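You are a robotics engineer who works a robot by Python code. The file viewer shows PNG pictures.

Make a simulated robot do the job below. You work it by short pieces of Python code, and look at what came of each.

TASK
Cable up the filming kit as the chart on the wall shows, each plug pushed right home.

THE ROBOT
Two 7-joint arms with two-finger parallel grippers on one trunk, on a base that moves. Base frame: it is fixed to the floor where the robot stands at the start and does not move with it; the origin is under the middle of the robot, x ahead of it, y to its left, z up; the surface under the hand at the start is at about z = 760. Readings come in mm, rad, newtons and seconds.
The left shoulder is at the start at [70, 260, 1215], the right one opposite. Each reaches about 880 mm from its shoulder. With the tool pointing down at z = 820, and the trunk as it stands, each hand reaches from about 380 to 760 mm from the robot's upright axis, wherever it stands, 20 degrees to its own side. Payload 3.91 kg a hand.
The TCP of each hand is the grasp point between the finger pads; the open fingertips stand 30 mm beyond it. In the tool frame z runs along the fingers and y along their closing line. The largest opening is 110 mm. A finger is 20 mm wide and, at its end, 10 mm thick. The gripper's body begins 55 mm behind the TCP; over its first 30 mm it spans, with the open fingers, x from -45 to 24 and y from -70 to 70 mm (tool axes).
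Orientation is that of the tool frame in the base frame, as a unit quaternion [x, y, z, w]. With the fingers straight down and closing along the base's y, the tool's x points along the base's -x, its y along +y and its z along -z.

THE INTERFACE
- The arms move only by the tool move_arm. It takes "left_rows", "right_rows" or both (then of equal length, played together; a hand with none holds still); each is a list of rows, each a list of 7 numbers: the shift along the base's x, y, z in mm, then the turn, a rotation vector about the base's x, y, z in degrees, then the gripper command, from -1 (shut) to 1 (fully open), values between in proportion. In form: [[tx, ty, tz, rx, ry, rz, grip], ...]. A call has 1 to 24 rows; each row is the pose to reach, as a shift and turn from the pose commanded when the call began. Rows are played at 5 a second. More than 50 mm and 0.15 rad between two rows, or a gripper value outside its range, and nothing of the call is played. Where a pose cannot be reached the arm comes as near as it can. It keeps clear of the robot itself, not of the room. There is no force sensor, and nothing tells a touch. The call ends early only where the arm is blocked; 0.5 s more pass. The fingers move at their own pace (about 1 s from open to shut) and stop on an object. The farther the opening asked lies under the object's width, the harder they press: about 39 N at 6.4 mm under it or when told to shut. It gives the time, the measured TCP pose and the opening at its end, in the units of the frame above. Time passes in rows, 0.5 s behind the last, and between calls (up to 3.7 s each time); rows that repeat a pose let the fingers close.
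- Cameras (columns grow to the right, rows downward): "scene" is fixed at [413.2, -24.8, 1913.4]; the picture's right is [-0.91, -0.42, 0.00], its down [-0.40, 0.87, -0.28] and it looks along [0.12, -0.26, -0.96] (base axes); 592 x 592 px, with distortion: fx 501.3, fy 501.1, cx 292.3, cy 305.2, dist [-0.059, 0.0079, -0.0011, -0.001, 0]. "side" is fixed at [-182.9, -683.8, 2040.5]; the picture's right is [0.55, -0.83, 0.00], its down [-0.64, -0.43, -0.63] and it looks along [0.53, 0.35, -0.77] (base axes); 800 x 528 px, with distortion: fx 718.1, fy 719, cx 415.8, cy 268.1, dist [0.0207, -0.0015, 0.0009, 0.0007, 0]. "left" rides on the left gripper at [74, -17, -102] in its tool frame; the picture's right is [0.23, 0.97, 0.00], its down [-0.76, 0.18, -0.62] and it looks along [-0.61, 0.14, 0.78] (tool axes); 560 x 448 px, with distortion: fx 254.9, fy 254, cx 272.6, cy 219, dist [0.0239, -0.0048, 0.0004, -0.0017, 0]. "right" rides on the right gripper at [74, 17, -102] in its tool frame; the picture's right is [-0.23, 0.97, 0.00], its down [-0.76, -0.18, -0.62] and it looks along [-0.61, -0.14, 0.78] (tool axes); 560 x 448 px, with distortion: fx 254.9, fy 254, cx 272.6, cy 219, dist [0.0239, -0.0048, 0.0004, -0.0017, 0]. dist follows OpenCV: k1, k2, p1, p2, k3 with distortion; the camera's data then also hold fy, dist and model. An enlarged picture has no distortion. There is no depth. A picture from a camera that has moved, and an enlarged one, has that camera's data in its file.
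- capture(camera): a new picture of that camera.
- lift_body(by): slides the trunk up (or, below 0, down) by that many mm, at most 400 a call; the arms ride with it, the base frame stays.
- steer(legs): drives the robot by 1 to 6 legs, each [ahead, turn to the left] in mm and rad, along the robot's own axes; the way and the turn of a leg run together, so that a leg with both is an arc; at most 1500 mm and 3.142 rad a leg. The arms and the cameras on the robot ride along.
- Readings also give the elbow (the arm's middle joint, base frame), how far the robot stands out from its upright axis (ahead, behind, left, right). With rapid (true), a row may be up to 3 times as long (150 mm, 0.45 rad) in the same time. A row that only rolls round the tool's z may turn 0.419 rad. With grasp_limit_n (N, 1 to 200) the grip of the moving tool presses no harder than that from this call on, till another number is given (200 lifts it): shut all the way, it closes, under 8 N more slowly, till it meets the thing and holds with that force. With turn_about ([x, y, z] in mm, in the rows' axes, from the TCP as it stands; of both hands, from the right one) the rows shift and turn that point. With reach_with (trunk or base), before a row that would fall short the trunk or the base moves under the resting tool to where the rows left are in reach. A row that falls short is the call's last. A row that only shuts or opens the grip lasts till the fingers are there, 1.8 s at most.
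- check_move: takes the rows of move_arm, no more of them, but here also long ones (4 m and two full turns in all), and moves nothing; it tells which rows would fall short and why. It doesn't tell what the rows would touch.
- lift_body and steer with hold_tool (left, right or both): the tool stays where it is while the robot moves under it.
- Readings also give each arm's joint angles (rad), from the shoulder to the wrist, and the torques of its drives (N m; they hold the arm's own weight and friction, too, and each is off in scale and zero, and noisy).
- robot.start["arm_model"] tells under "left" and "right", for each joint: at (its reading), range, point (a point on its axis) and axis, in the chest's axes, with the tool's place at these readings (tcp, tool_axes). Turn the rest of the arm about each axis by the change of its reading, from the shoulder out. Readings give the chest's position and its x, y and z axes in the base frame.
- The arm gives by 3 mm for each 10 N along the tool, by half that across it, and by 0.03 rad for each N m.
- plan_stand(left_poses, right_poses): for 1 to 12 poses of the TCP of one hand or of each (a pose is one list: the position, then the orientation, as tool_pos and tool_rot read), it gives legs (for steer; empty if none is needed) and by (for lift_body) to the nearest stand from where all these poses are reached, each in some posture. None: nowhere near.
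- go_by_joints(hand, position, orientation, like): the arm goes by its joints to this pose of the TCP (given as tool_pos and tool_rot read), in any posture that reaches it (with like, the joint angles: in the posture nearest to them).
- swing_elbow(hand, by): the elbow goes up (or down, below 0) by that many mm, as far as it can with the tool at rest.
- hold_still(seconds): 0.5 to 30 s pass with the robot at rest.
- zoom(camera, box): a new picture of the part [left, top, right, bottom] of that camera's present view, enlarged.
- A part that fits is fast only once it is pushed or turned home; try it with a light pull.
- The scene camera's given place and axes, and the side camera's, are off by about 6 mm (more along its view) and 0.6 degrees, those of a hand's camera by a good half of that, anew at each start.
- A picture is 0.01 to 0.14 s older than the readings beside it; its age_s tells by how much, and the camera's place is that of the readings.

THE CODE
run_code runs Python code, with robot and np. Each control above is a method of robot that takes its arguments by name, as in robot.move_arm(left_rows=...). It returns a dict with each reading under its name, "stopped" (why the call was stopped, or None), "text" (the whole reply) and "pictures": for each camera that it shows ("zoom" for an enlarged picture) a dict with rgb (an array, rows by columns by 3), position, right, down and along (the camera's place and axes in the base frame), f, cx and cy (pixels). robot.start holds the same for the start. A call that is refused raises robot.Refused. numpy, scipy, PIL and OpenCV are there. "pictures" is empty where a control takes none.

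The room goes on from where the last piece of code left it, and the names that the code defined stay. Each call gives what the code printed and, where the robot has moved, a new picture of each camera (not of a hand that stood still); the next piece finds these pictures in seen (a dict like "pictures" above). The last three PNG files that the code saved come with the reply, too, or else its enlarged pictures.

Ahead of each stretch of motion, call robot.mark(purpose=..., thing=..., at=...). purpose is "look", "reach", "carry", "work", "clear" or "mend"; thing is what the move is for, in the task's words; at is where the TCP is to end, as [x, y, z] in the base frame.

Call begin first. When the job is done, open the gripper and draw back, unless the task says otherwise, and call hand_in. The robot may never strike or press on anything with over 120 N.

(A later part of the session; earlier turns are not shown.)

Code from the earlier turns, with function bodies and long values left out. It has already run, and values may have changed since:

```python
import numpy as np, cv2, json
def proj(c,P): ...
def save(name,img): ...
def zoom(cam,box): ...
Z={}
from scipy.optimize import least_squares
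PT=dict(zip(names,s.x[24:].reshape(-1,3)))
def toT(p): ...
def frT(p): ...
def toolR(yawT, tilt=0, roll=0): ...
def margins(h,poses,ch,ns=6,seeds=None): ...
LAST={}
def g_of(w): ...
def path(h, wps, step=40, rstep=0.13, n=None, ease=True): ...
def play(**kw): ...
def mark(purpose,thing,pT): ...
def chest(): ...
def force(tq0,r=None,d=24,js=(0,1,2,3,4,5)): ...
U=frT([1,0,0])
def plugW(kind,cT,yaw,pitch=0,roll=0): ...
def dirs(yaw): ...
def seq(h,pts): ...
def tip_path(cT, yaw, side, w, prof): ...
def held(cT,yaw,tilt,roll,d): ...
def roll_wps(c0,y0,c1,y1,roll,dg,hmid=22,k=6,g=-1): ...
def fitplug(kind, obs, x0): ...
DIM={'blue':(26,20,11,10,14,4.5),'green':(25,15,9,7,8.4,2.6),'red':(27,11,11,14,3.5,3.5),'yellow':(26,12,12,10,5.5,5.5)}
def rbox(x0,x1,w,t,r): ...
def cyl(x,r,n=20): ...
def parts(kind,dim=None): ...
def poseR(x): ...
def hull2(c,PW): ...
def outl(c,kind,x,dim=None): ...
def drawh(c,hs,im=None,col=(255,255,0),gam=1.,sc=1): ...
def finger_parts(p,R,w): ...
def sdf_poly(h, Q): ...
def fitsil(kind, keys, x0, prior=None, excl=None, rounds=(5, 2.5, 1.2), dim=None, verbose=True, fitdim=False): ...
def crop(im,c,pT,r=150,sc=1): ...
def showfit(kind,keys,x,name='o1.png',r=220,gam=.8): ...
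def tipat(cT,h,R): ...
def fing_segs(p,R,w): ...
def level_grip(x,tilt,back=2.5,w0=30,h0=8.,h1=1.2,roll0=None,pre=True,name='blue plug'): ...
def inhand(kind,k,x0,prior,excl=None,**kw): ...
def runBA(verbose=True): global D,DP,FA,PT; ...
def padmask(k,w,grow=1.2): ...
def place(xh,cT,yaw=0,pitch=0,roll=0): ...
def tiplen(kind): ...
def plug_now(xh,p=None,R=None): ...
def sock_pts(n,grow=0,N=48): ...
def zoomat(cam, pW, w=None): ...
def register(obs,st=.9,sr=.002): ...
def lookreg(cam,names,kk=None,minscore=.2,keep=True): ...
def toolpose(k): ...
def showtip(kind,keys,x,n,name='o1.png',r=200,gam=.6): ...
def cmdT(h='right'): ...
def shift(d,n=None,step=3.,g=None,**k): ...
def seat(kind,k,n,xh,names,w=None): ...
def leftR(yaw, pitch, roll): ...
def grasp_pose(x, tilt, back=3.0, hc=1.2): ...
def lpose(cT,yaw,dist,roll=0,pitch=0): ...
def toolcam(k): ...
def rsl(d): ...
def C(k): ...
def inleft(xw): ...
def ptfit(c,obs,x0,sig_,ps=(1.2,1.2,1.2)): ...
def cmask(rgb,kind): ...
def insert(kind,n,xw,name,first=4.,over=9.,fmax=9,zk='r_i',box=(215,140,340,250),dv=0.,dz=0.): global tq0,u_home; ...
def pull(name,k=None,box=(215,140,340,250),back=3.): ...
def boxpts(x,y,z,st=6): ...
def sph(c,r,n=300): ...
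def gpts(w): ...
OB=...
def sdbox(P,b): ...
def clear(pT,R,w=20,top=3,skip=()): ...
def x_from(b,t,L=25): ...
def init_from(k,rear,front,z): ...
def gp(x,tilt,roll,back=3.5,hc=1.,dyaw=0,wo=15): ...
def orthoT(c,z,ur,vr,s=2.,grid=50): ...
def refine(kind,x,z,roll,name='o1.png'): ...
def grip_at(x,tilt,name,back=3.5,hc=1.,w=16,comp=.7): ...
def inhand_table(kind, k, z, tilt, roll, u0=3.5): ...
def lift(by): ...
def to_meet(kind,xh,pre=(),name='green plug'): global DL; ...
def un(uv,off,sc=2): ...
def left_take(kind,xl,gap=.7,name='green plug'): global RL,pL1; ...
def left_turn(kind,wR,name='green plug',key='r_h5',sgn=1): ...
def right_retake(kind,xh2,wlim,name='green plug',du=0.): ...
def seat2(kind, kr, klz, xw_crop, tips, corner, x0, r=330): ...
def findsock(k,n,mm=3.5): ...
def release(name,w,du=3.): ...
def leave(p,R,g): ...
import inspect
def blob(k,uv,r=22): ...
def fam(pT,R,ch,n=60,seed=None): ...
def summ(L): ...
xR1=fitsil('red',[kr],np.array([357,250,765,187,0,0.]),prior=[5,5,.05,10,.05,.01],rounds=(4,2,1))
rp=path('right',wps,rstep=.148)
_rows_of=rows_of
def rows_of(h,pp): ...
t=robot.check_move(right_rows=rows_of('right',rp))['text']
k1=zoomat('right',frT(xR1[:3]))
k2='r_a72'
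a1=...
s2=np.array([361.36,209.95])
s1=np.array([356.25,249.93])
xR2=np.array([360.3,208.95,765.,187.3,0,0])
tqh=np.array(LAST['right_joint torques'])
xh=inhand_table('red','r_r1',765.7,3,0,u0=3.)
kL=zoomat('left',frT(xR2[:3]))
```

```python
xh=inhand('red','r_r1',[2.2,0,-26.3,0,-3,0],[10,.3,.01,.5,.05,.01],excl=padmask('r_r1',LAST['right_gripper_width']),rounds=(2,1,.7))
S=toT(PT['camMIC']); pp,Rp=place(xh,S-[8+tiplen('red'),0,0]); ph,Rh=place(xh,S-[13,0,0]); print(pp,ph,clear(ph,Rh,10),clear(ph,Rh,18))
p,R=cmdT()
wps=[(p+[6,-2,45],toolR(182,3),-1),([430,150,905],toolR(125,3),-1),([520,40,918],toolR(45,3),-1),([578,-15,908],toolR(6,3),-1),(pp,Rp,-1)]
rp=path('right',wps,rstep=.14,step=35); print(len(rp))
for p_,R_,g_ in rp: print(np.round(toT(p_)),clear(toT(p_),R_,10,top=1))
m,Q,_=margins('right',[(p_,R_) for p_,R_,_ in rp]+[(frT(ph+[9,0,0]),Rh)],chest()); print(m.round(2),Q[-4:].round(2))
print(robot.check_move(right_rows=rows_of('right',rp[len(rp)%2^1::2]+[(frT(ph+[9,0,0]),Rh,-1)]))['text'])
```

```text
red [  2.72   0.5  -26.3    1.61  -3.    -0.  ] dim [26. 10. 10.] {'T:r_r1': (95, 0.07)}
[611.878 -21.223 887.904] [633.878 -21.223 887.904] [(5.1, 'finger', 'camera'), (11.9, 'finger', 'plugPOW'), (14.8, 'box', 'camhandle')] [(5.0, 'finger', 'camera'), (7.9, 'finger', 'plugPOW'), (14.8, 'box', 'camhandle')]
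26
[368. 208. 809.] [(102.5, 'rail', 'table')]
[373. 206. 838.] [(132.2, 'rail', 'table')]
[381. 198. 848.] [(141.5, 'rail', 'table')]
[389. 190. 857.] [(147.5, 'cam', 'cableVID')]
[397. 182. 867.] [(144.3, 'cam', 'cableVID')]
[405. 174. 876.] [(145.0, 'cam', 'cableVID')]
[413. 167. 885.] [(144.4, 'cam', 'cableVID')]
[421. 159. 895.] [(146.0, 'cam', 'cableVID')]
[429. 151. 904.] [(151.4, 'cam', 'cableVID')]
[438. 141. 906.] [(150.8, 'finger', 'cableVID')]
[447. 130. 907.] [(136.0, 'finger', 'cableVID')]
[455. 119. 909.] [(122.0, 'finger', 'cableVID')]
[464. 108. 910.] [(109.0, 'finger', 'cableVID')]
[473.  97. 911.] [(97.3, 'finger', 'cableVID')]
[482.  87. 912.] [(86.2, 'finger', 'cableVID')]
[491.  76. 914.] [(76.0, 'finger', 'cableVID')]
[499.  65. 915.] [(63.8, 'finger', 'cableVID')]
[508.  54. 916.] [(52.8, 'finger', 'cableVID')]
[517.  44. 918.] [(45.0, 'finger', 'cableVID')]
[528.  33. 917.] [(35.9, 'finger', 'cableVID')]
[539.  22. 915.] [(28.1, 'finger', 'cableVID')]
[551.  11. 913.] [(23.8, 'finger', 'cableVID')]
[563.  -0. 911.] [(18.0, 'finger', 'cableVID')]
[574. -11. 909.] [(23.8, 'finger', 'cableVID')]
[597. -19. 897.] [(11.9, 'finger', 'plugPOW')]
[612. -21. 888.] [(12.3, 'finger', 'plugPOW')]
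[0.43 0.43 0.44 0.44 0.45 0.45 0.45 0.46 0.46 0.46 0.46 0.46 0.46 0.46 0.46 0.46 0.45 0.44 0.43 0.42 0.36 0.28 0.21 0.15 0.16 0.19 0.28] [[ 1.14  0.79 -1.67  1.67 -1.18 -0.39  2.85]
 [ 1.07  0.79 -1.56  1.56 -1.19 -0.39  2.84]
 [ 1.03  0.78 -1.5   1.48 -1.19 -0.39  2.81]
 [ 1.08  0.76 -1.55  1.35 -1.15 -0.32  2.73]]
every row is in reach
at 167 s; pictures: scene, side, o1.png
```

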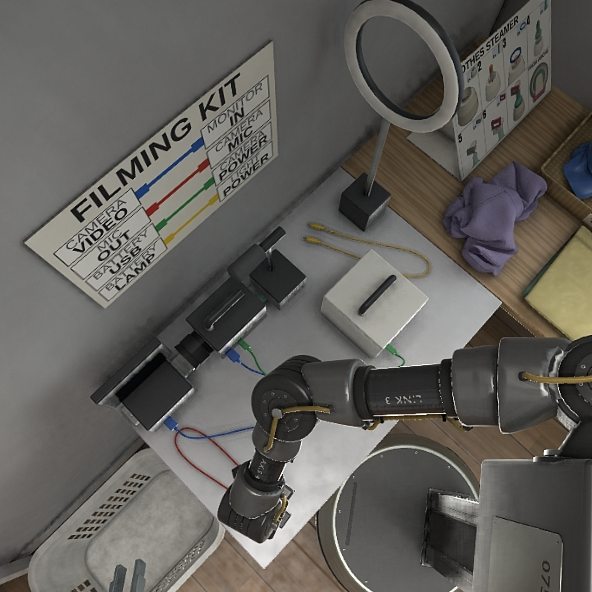

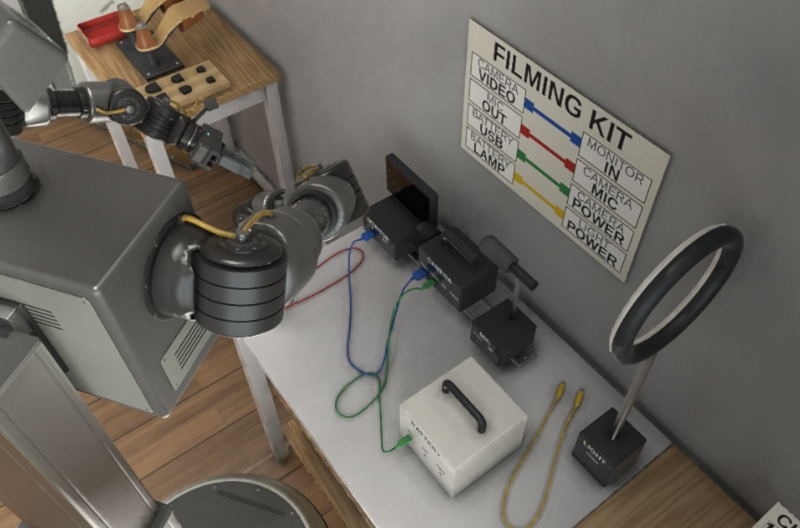

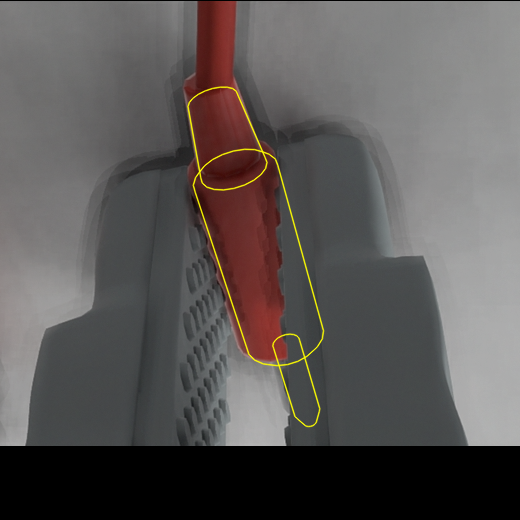

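```python
xh=np.array([2.1,0,-26.3,0,-3,0.])
pp,Rp=place(xh,S-[9+tiplen('red'),0,0]); wps[-1]=(pp,Rp,-1)
wps=[(p+[8,-4,48],toolR(174,3),-1),([430,150,905],toolR(125,3),-1),([520,40,918],toolR(50,3),-1),([578,-15,908],toolR(12,3),-1),(pp,Rp,-1)]
rp=path('right',wps,rstep=.14,step=35,n=24)
r_=np.array(rows_of('right',rp)); print(np.radians(np.linalg.norm(np.diff(r_[:,3:6],axis=0),axis=1)).max(), min(clear(toT(p_),R_,10,top=1)[0] for p_,R_,g_ in rp))
t=robot.check_move(right_rows=rows_of('right',rp))['text']; print(t)
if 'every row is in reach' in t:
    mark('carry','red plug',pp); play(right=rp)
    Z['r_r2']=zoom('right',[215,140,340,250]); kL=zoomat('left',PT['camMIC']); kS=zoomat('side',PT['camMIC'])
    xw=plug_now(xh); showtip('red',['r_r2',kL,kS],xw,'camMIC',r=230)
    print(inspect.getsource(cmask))
```

```text
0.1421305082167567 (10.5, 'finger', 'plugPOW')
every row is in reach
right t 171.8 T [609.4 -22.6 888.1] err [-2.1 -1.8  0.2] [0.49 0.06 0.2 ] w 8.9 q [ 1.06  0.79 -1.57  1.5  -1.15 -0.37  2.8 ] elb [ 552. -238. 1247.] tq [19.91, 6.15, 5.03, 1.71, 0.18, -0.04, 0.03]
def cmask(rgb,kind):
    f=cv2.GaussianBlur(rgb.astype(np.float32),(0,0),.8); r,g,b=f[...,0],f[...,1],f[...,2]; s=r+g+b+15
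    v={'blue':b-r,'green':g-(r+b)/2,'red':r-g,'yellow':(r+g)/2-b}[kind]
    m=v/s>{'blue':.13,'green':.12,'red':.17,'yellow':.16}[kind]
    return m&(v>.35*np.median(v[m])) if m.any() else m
at 172 s; pictures: scene, right, side, o1.png
```

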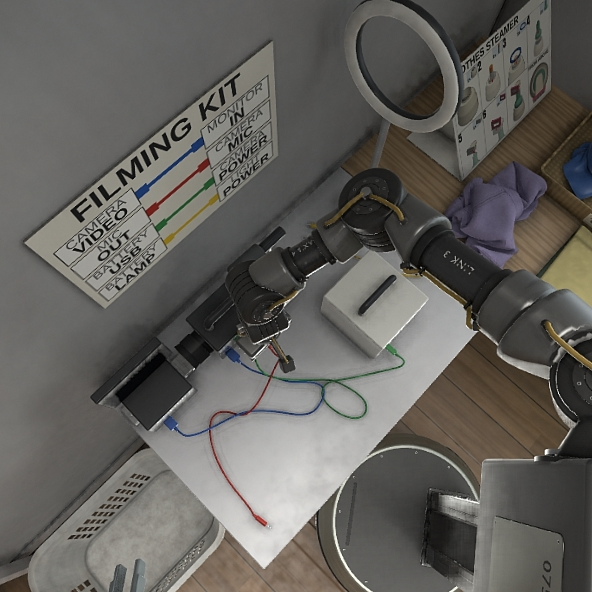

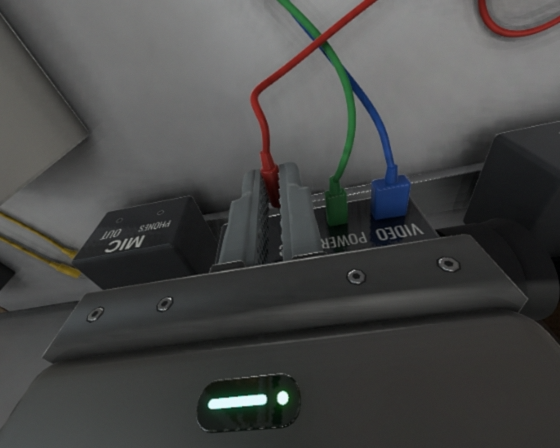

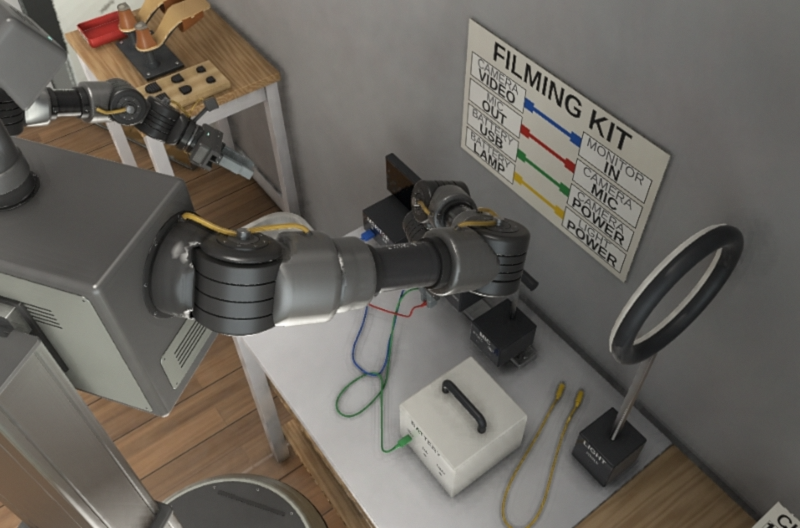

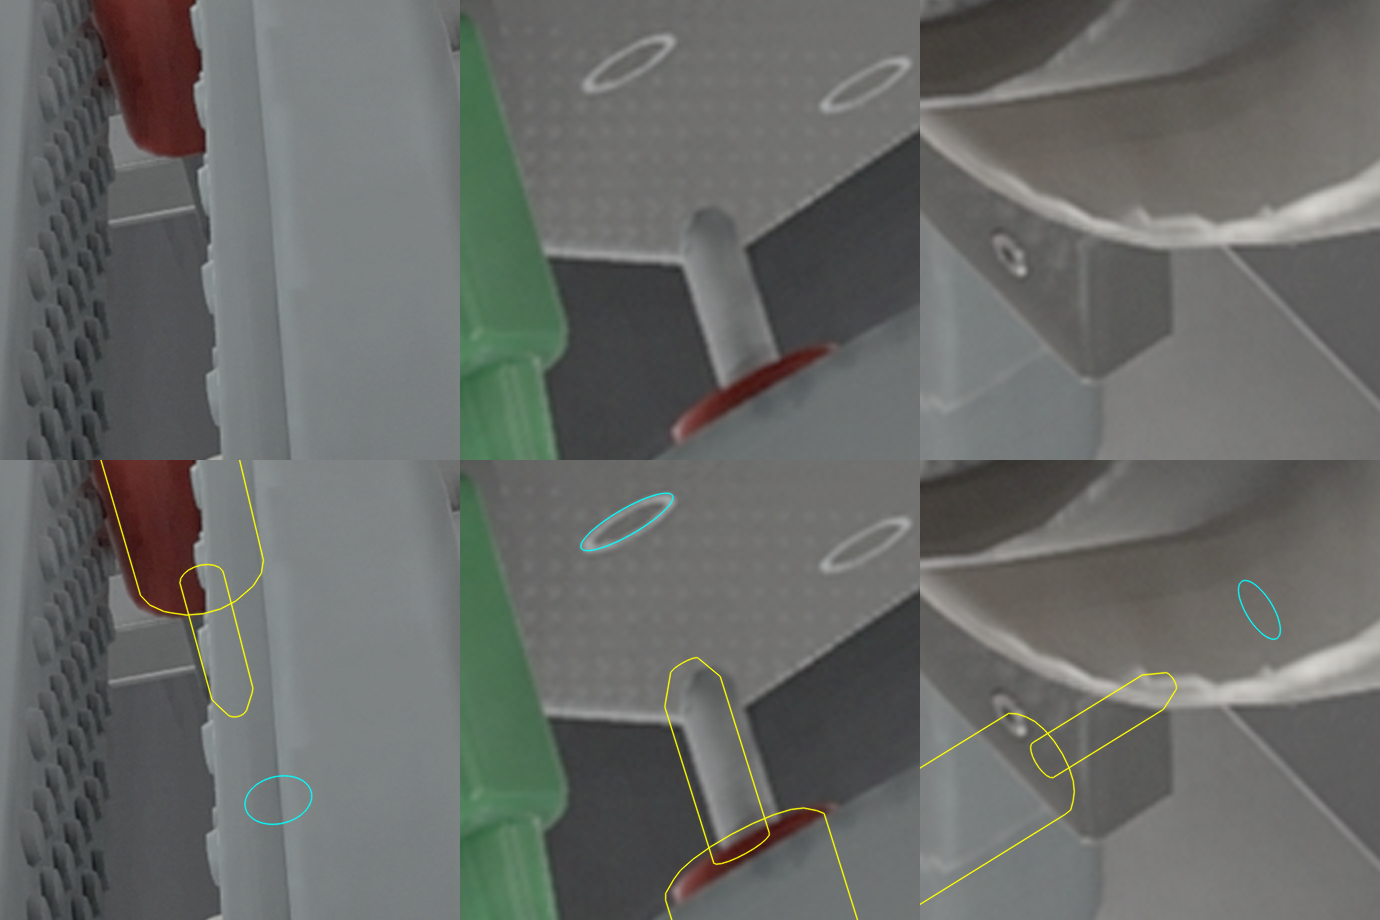

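```python
im1=lookreg('right',['micOUT','micPH'],keep=False)
im2=lookreg('left',['camMIC','camPH'],{'camMIC':kL,'camPH':kL},keep=False)
save('o2.png',np.hstack([im1,im2]))
kg=zoomat('right',PT['camPOW']-U*12); kb=zoomat('right',PT['camVID']-U*12)
xg=fitsil('green',[kg],np.r_[toT(PT['camPOW'])-[12.65,0,0],0,0,0],prior=[.01,3,3,2,.05,1],rounds=(2,1,.7)); print(xg[:3]-toT(PT['camPOW']))
xb=fitsil('blue',[kb],np.r_[toT(PT['camVID'])-[12.85,0,0],0,0,0],prior=[.01,3,3,2,.05,1],rounds=(2,1,.7)); print(xb[:3]-toT(PT['camVID']))
x1=inhand('red','r_r2',xh,[10,.3,.01,.5,.05,.01],excl=padmask('r_r2',LAST['right_gripper_width']),rounds=(1.5,1,.7))
xw=plug_now(x1,*toolpose('r_r2')); print(xw, xw[:3]+poseR(xw)[:,0]*tiplen('red')-toT(PT['camMIC']))
def grid(k,cen,r=110,s=4,gam=.6,name='o3.png',step=20):
    c=C(k); im=drawh(c,[],gam=gam,sc=1); u,v=np.round(cen).astype(int); u0,v0=max(u-r,0),max(v-r,0); sub=im[v0:v+r,u0:u+r]
    big=cv2.resize(sub,None,fx=s,fy=s,interpolation=cv2.INTER_CUBIC)
    for x_ in range(-(-u0//step)*step,u+r,step): a=int((x_-u0+.5)*s); cv2.line(big,(a,0),(a,10),(255,0,0),1); cv2.putText(big,str(x_),(a,24),0,.4,(255,255,0))
    for y_ in range(-(-v0//step)*step,v+r,step): a=int((y_-v0+.5)*s); cv2.line(big,(0,a),(10,a),(255,0,0),1); cv2.putText(big,str(y_),(12,a+4),0,.4,(255,255,0))
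    save(name,big); print('origin',u0,v0,'scale',s)
grid(kL,proj(C(kL),frT(xw[:3]+poseR(xw)[:,0]*(tiplen('red')-3)))[0],r=75,s=6,step=10)
```

```text
micOUT 0.67 [-0.21 -0.29];  micPH 0.79 [-0.34 -0.25];
right reg [ 0.35  0.17 -0.2 ] [0.2 0.  0.1] res [-0.3  0.   0.4 -0. ]
  camMIC 0.33 [0.18 0.18];  camPH 0.28 [0.19 0.21];
left reg [-0.04 -0.04  0.01] [-0.1  0.1  0.2] res [-0.   0.1 -0.  -0.1]
green [638.48  12.47 861.98  -0.01   0.    -0.05] dim [25.3 12.3  7.4] {'r_a80': (166, 0.1)}
[-12.65    0.278   0.361]
blue [638.27  44.98 861.75   0.06   0.     0.59] dim [25.7 19.6 10.5] {'r_a81': (165, 0.1)}
[-12.85   -0.074  -0.102]
red [  2.62   0.32 -26.3    1.54  -3.    -0.  ] dim [26. 10. 10.] {'T:r_r2': (77, 0.07)}
[613.572 -22.464 862.536   1.782  -0.213   0.264] [-10.421  -0.822   0.653]
origin 227 191 scale 6
at 172 s; pictures: o2.png, o1.png, o3.png
```

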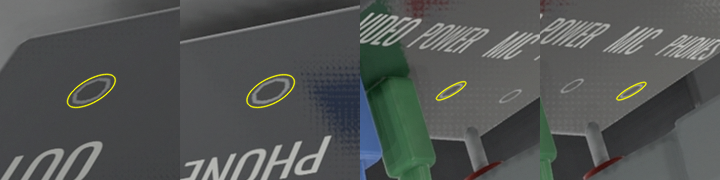

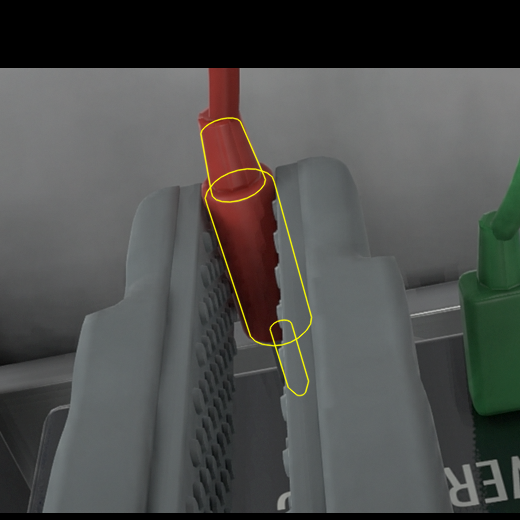

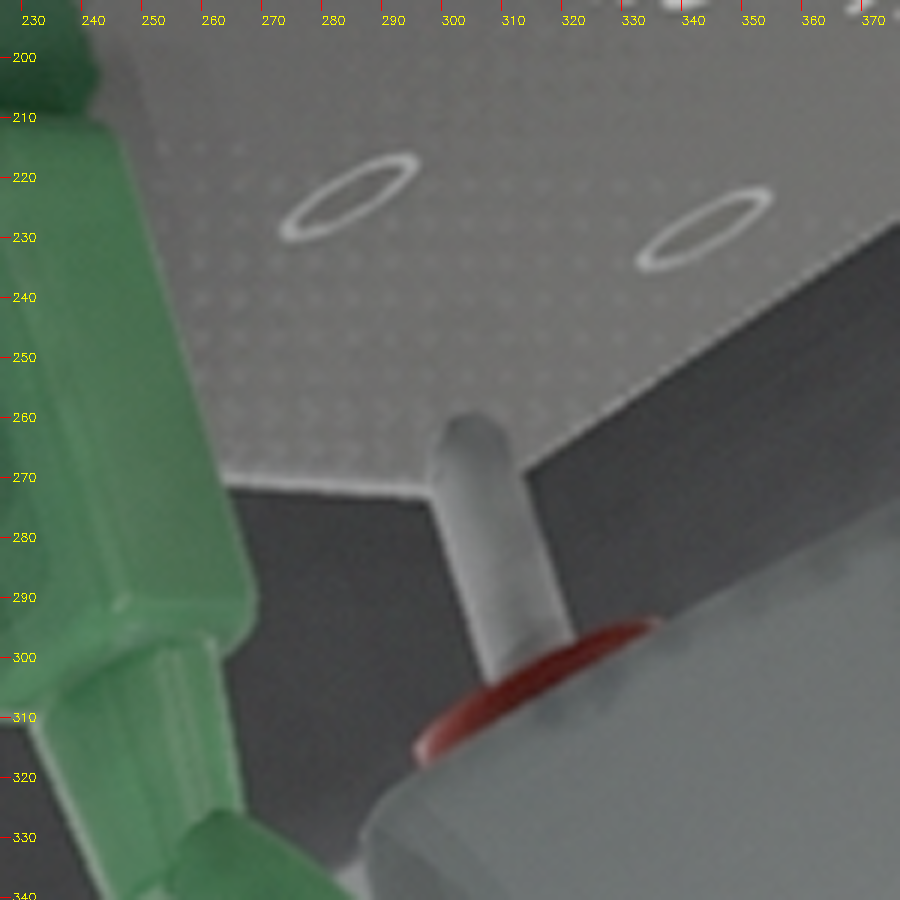

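```python
def pinseat(kind,kr,kl,x0,axis_px,tip_px):
    tp,Rt=toolpose(kr); c=C(kl); L=tiplen(kind)
    def rs(z):
        y=np.array(x0,float); y[0],y[2],y[4]=z; xw=plug_now(y,tp,Rt); d=poseR(xw)[:,0]
        a,b=proj(c,frT(np.array([xw[:3]+d*L,xw[:3]+d*(L-14)]))); t=(a-b)/np.linalg.norm(a-b); n=np.array([-t[1],t[0]])
        return np.r_[[(np.array(q)-a)@n/.4 for q in axis_px],(np.array(tip_px)-a)@t/1.,(z[2]-x0[4])/1.5]
    s=least_squares(rs,[x0[0],x0[2],x0[4]]); y=np.array(x0,float); y[0],y[2],y[4]=s.x; print('seat',np.round(y,2),np.round(s.fun,1)); return y
xh1=pinseat('red','r_r2',kL,xh,[(311.7,290),(307.2,275),(313.8,297)],(303,260.5))
xw=plug_now(xh1,*toolpose('r_r2')); print(xw, xw[:3]+poseR(xw)[:,0]*tiplen('red')-toT(PT['camMIC']))
Z['T:r_r2']=Z['r_r2']; showfit('red',['T:r_r2'],xh1,r=260,name='o2.png',gam=.6)
showtip('red',['r_r2',kL],xw,'camMIC',r=230)
```

```text
seat [  1.14   0.   -26.35   0.    -2.53   0.  ] [-0.   0.2 -0.1 -0.   0.3]
[612.102 -22.789 862.416   0.242   0.25    0.339] [-11.879  -1.872   0.75 ]
at 172 s; pictures: o2.png, o1.png
```

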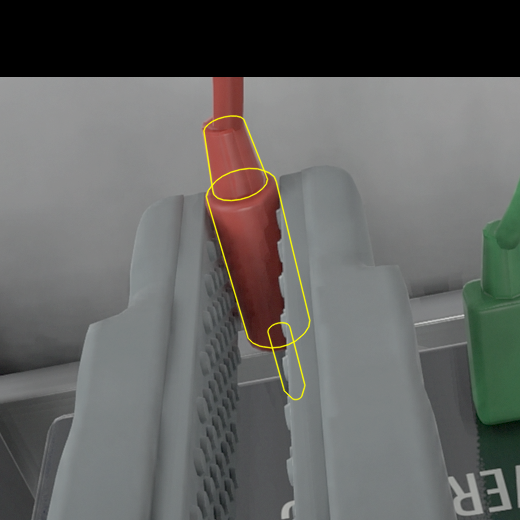

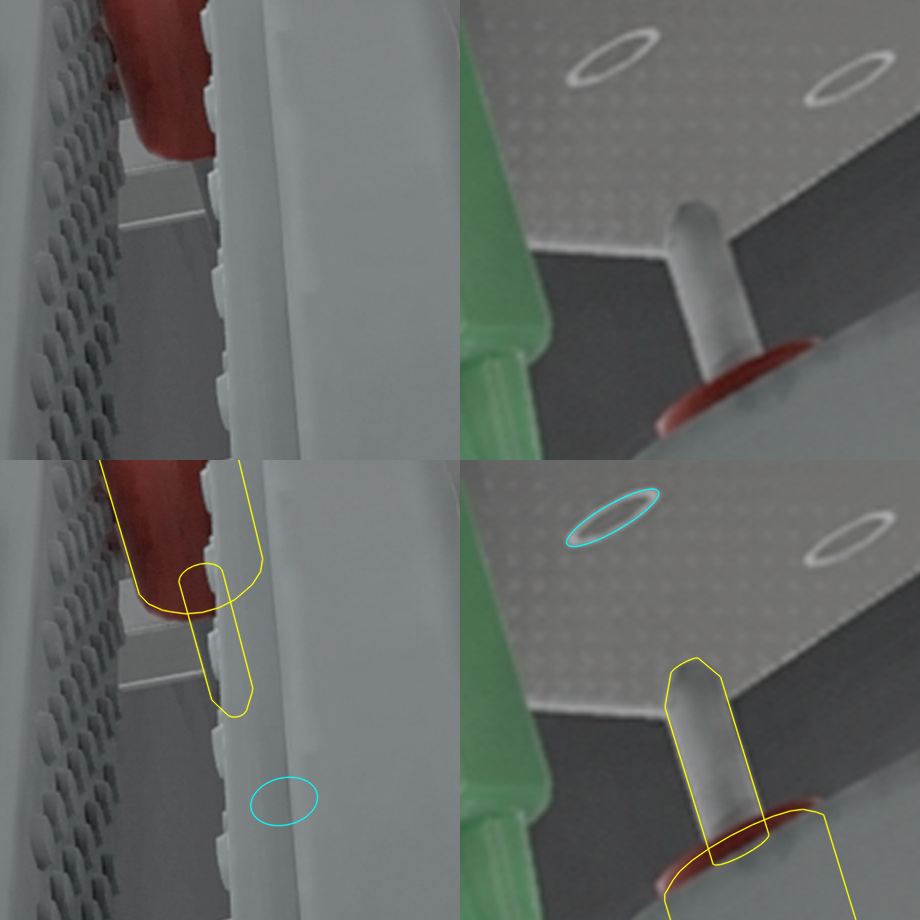

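```python
DIM['red']=(26,10,10,13.2,3.5,3.5); xh=np.array([2.0,0.08,-26.35,0,-2.6,0])
p,R=cmdT(); mark('work','red plug',p+[24,1.2,-.7])
play(right=seq('right',[(p+[3.5,.8,-.4],R,-1),(p+[7,1.1,-.7],R,-1)]))
Z['r_r3']=zoom('right',[215,140,340,250]); kL=zoomat('left',PT['camMIC'])
im1=lookreg('right',['micOUT','micPH'],keep=False)
im2=lookreg('left',['camMIC','camPH'],{'camMIC':kL,'camPH':kL},keep=False)
xw=plug_now(xh,*toolpose('r_r3')); print(xw, xw[:3]+poseR(xw)[:,0]*tiplen('red')-toT(PT['camMIC']))
showtip('red',['r_r3',kL],xw,'camMIC',r=230)
```

```text
right t 172.6 T [617.4 -20.4 886.8] err [-1.1 -0.7 -0.4] [0.27 0.02 0.31] w 8.9 q [ 1.07  0.78 -1.57  1.46 -1.15 -0.35  2.78] elb [ 552. -232. 1248.] tq [20.73, 5.19, 5.32, 1.47, 0.16, 0.09, 0.02]
  micOUT 0.74 [-1.53  0.  ];  micPH 0.8 [-1.44  0.01];
right reg [ 0.92 -0.02  0.19] [ 0.  -0.9 -0. ] res [-0.2  0.   0.4 -0.1]
  camMIC 0.27 [0.19 0.19];  camPH 0.26 [0.09 0.29];
left reg [-0.08 -0.02  0.01] [-0.1 -0.   0.2] res [-0.2  0.2  0.2 -0.2]
[620.886 -20.713 861.891   0.345   0.207   0.345] [-3.895  0.247  0.203]
at 173 s; pictures: scene, right, side, o1.png
```

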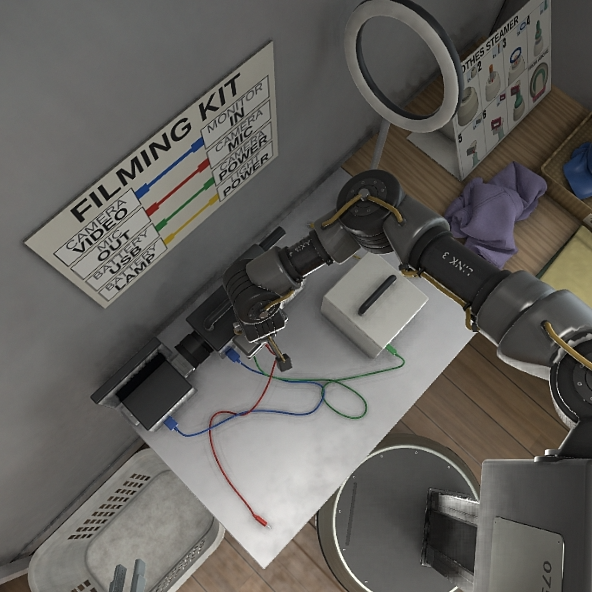

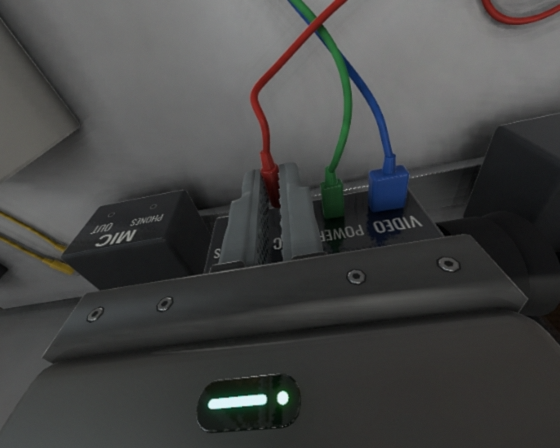

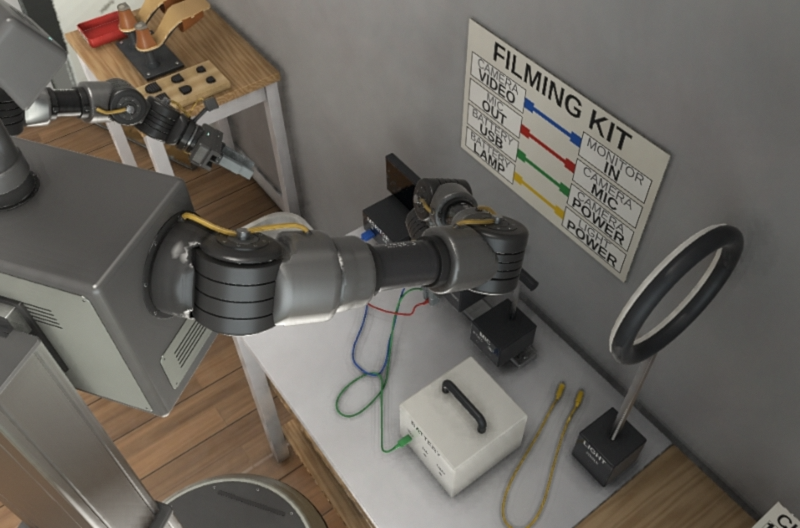

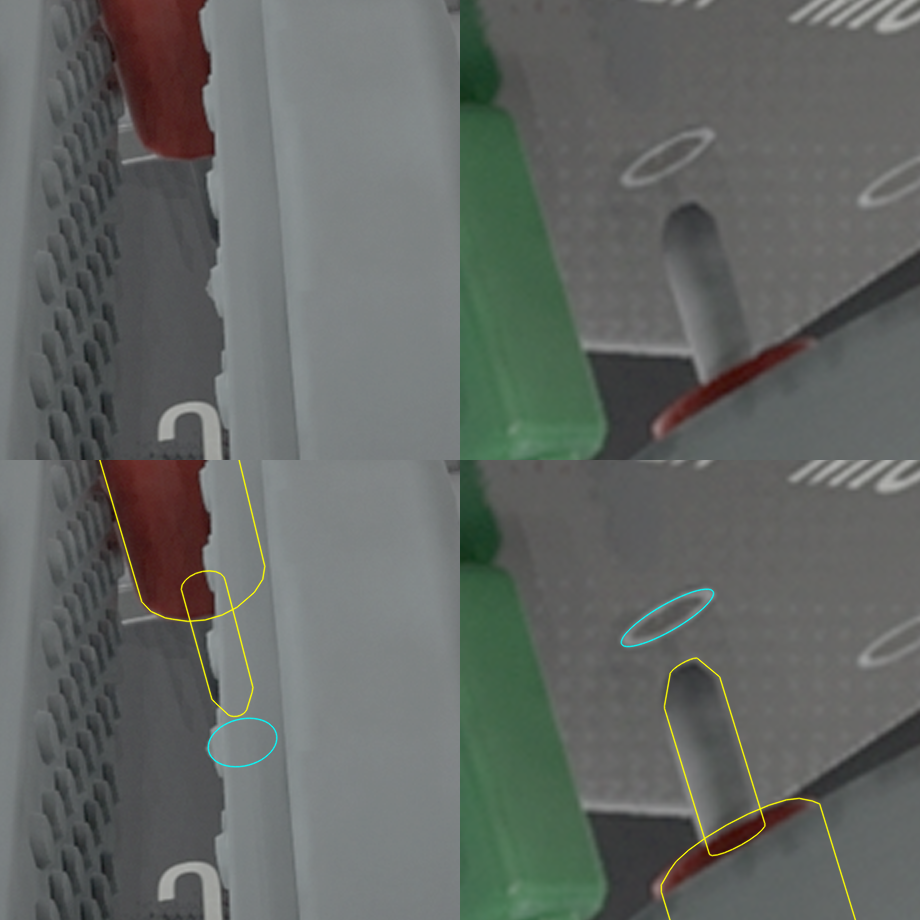

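```python
ok=insert('red','camMIC',xw,'red plug',first=5.5,over=9,zk='r_r4')
kL=zoomat('left',PT['camMIC'])
xw=plug_now(xh); showtip('red',['r_r4b' if ok else 'r_r4a',kL],xw,'camMIC',r=260)
```

```text
right t 173.7 T [626.7 -21.5 888.2] err [-1.4 -1.5  1.2] [0.34 0.27 0.2 ] w 8.9 q [ 1.07  0.77 -1.57  1.42 -1.14 -0.34  2.74] elb [ 555. -229. 1249.] tq [22.13, 4.88, 5.57, 0.45, 0.72, -0.39, 0.01]
F [ 3.1  1.  -1.6] depth by reading 5.4
right t 175.4 T [635.9 -21.2 889.4] err [-8.7 -1.3  2.4] [0.36 0.85 0.2 ] w 8.9 q [ 1.08  0.76 -1.56  1.35 -1.14 -0.3   2.7 ] elb [ 556. -222. 1249.] tq [26.75, 9.84, 6.52, -3.09, 1.47, -2.76, 0.05]
F [14.2 -1.5 -0.5] short of home by reading -1.3
at 175 s; pictures: scene, right, side, o1.png
```

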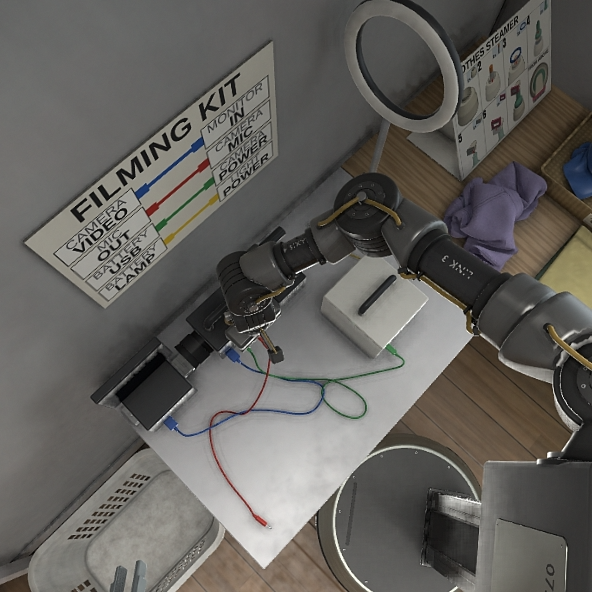

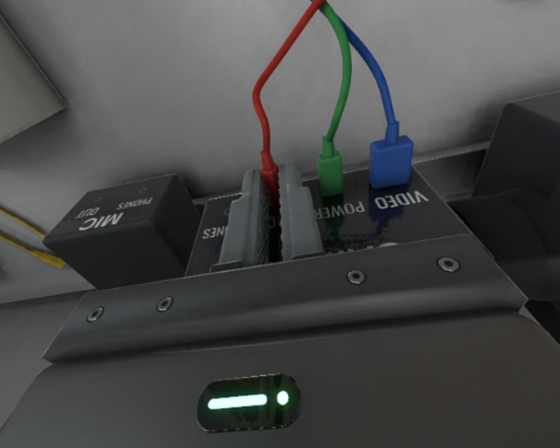

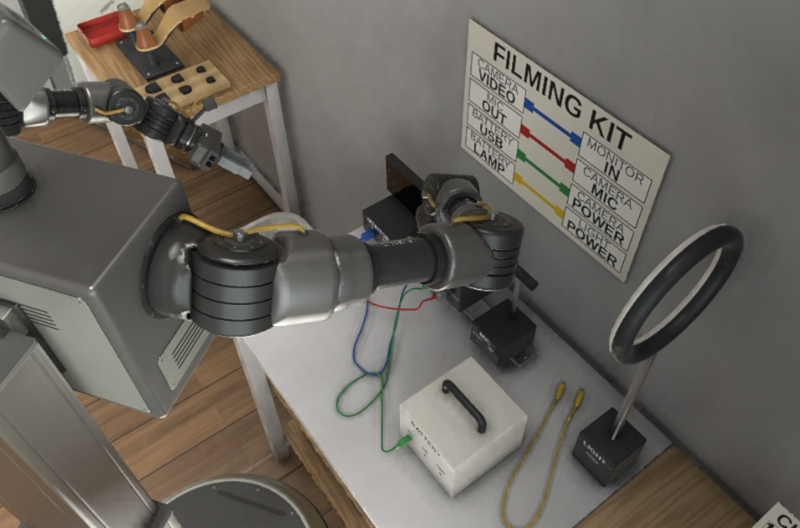

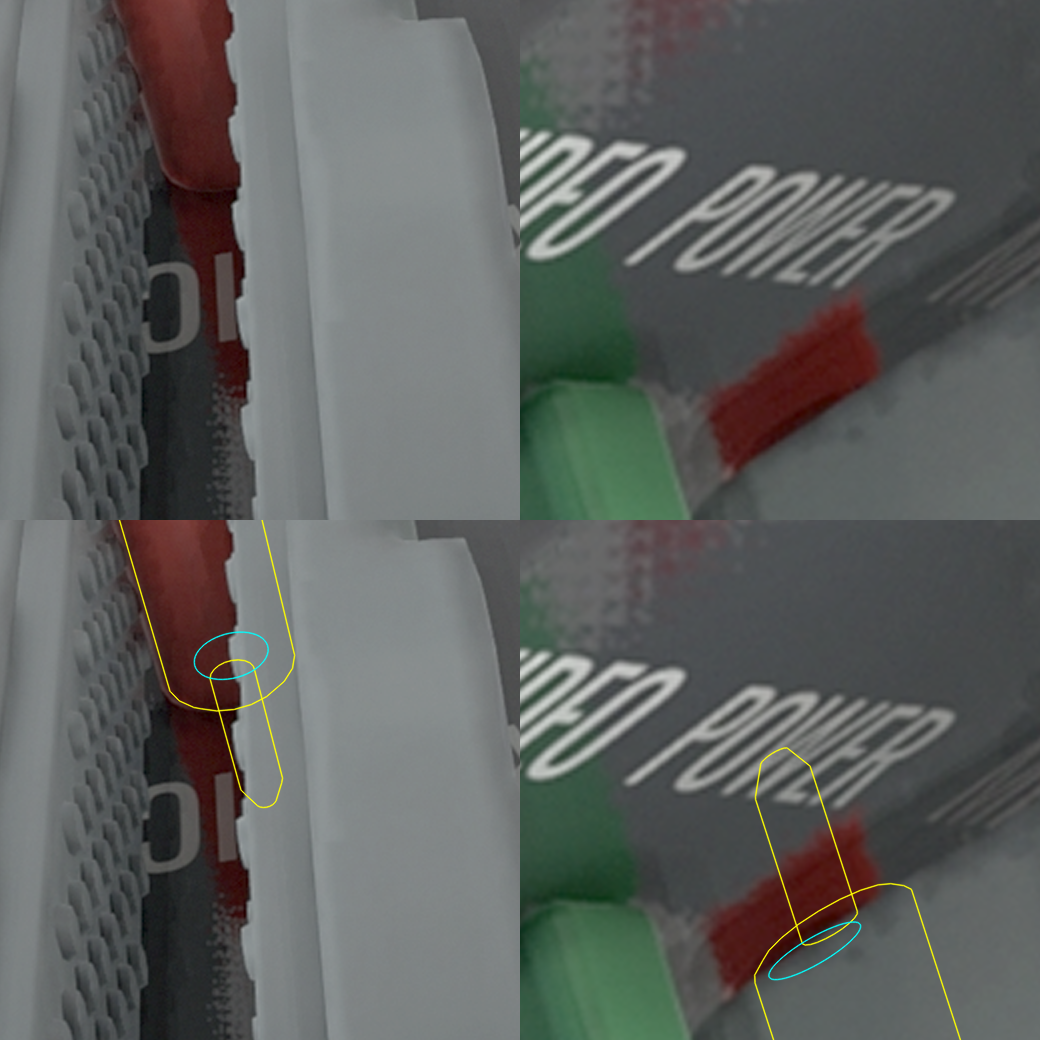

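```python
pull('red plug','r_r5',back=4.2)
kL=zoomat('left',PT['camMIC'])
xw=plug_now(xh); showtip('red',['r_r5',kL],xw,'camMIC',r=260)
kr=zoomat('scene',frT(xR1[:3]))
xR1=fitsil('red',[kr],xR1,prior=[5,5,.05,10,.05,.01],rounds=(6,4,2,1)); showfit('red',[kr],xR1,name='o2.png')
```

```text
right t 176.5 T [635.3 -20.8 887.8] err [ 3.6 -0.9  0.8] [ 0.26 -0.56 -0.28] w 8.9 q [ 1.07  0.77 -1.56  1.4  -1.14 -0.34  2.74] elb [ 553. -225. 1248.] tq [17.44, 1.7, 4.47, 4.36, -0.6, 1.75, 0.06]
F [-8.6  0.8  0.9] moved back by reading 0.6
red [356.17 250.1  765.   188.06   0.     0.  ] dim [26. 10. 10.] {'sc_a87': (170, 0.11)}
at 177 s; pictures: scene, left, side, o1.png, o2.png
```

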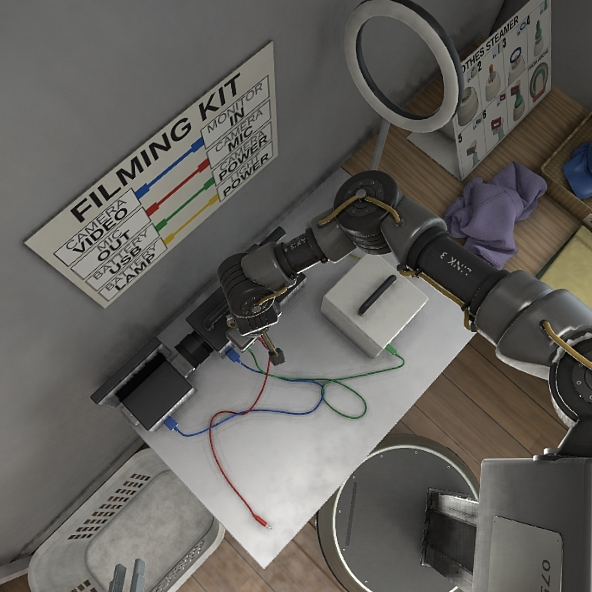

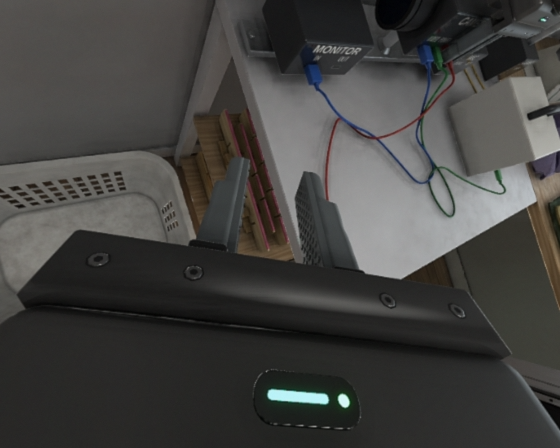

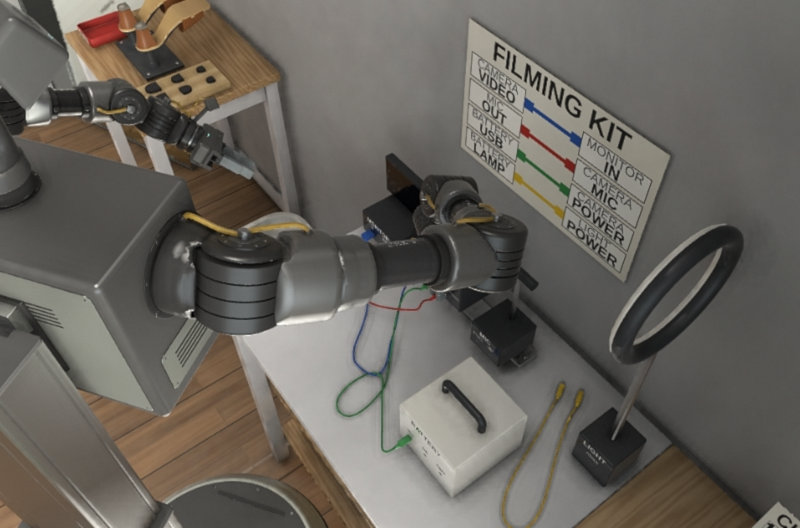

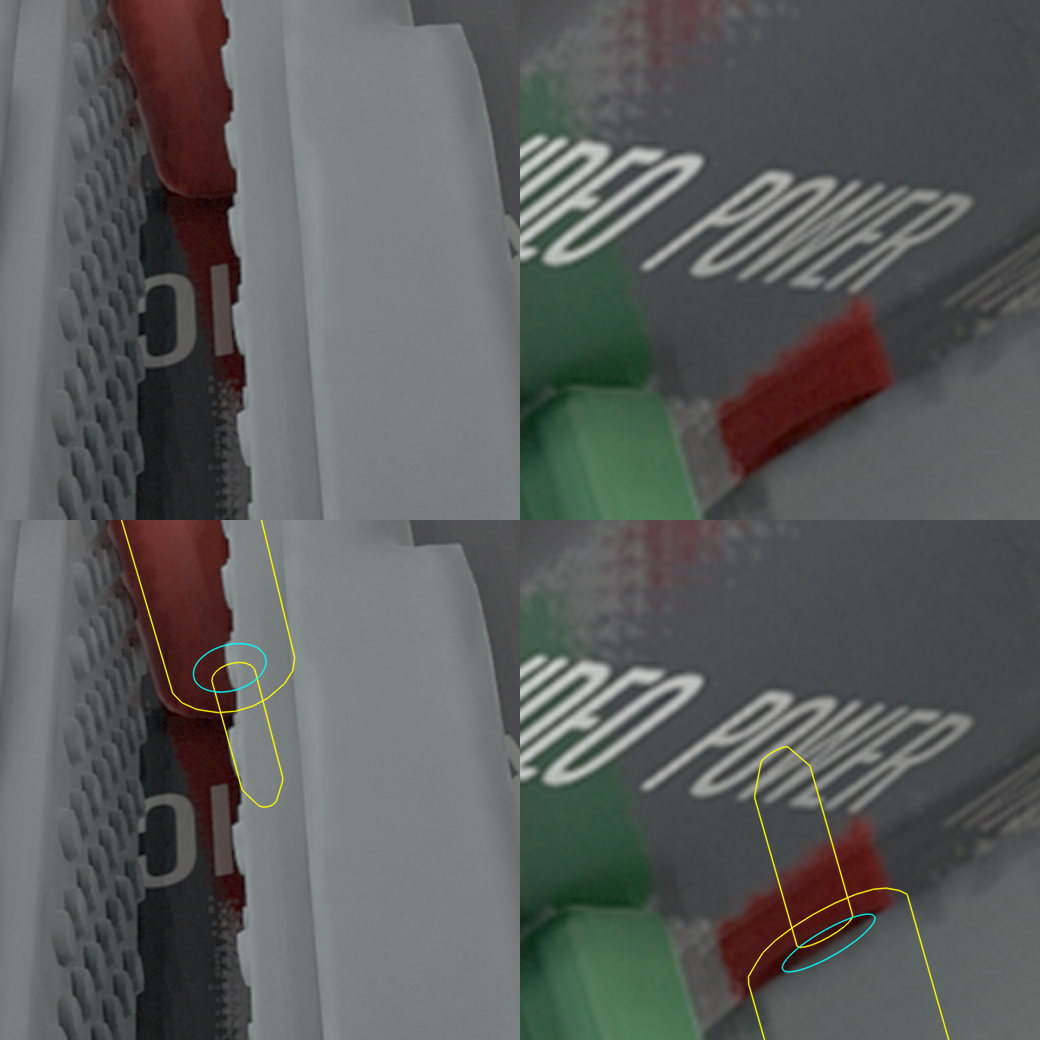

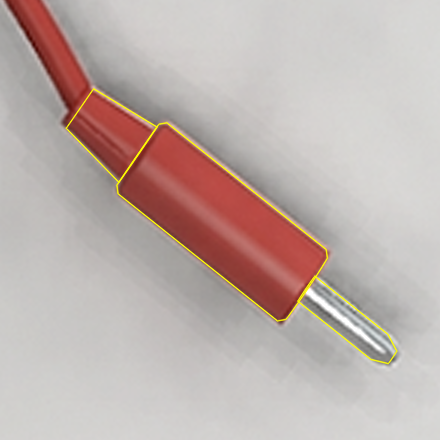

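```python
kk=zoomat('scene',frT([560,130,770])); save('o2.png',Z[kk]['rgb'])
OB['plugMIC']=((616,651),(-26,-15),(856,867))
xR1h=xR1+[-1,-1,0,0,0,0]
pg,Rg=grasp_pose(xR1h,3,back=3,hc=1.4); phov=toT(frT(pg)-Rg[:,2]*22); g=g_of(17)
p,R=cmdT(); p=p+[3.4,0,0]; mark('clear','red plug',p+[-6,0,20])
play(right=seq('right',[(p,R,g)]*3+[(p+[-1.5,0,8],R,g),(p+[-6,0,20],R,g)]))
g=g_of(19)
wps=[([590,0,920],toolR(18,3),g),([470,130,900],toolR(105,3),g),([385,225,850],toolR(172,3),g),(phov,Rg,g)]
rp=path('right',wps,rstep=.145,n=24)
r_=np.array(rows_of('right',rp)); print(np.radians(np.linalg.norm(np.diff(r_[:,3:6],axis=0),axis=1)).max(), min(clear(toT(p_),R_,19,top=1)[0] for p_,R_,g_ in rp))
t=robot.check_move(right_rows=rows_of('right',rp))['text']; print(t)
if 'every row is in reach' in t:
    mark('reach','red plug',phov); play(right=rp)
    xR1m=refine('red',xR1h,765.,0)
```

```text
right t 178.0 T [627.5 -21.3 907.1] err [-1.5 -1.3  0.1] [0.27 0.03 0.08] w 17.0 q [ 1.12  0.79 -1.57  1.47 -1.18 -0.33  2.79] elb [ 559. -235. 1258.] tq [20.68, 4.49, 5.3, 1.24, 0.13, 0.15, 0.02]
0.14270672640539 (12.7, 'finger', 'plugMIC')
every row is in reach
right t 183.3 T [359.3 251.  812.7] err [-1.3  1.1 -1.2] [-0.58  0.21  0.23] w 18.8 q [ 1.16 -0.14 -2.15  1.1  -0.93 -0.09  0.2 ] elb [ 435.   80. 1221.] tq [22.12, -3.16, 3.93, 0.84, 0.0, 0.16, 0.04]
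red [355.51 249.66 765.   187.96   0.    -0.  ] dim [26. 10. 10.] {'r_a89': (161, 0.08)}
at 183 s; pictures: scene, right, side, o2.png, o1.png
```

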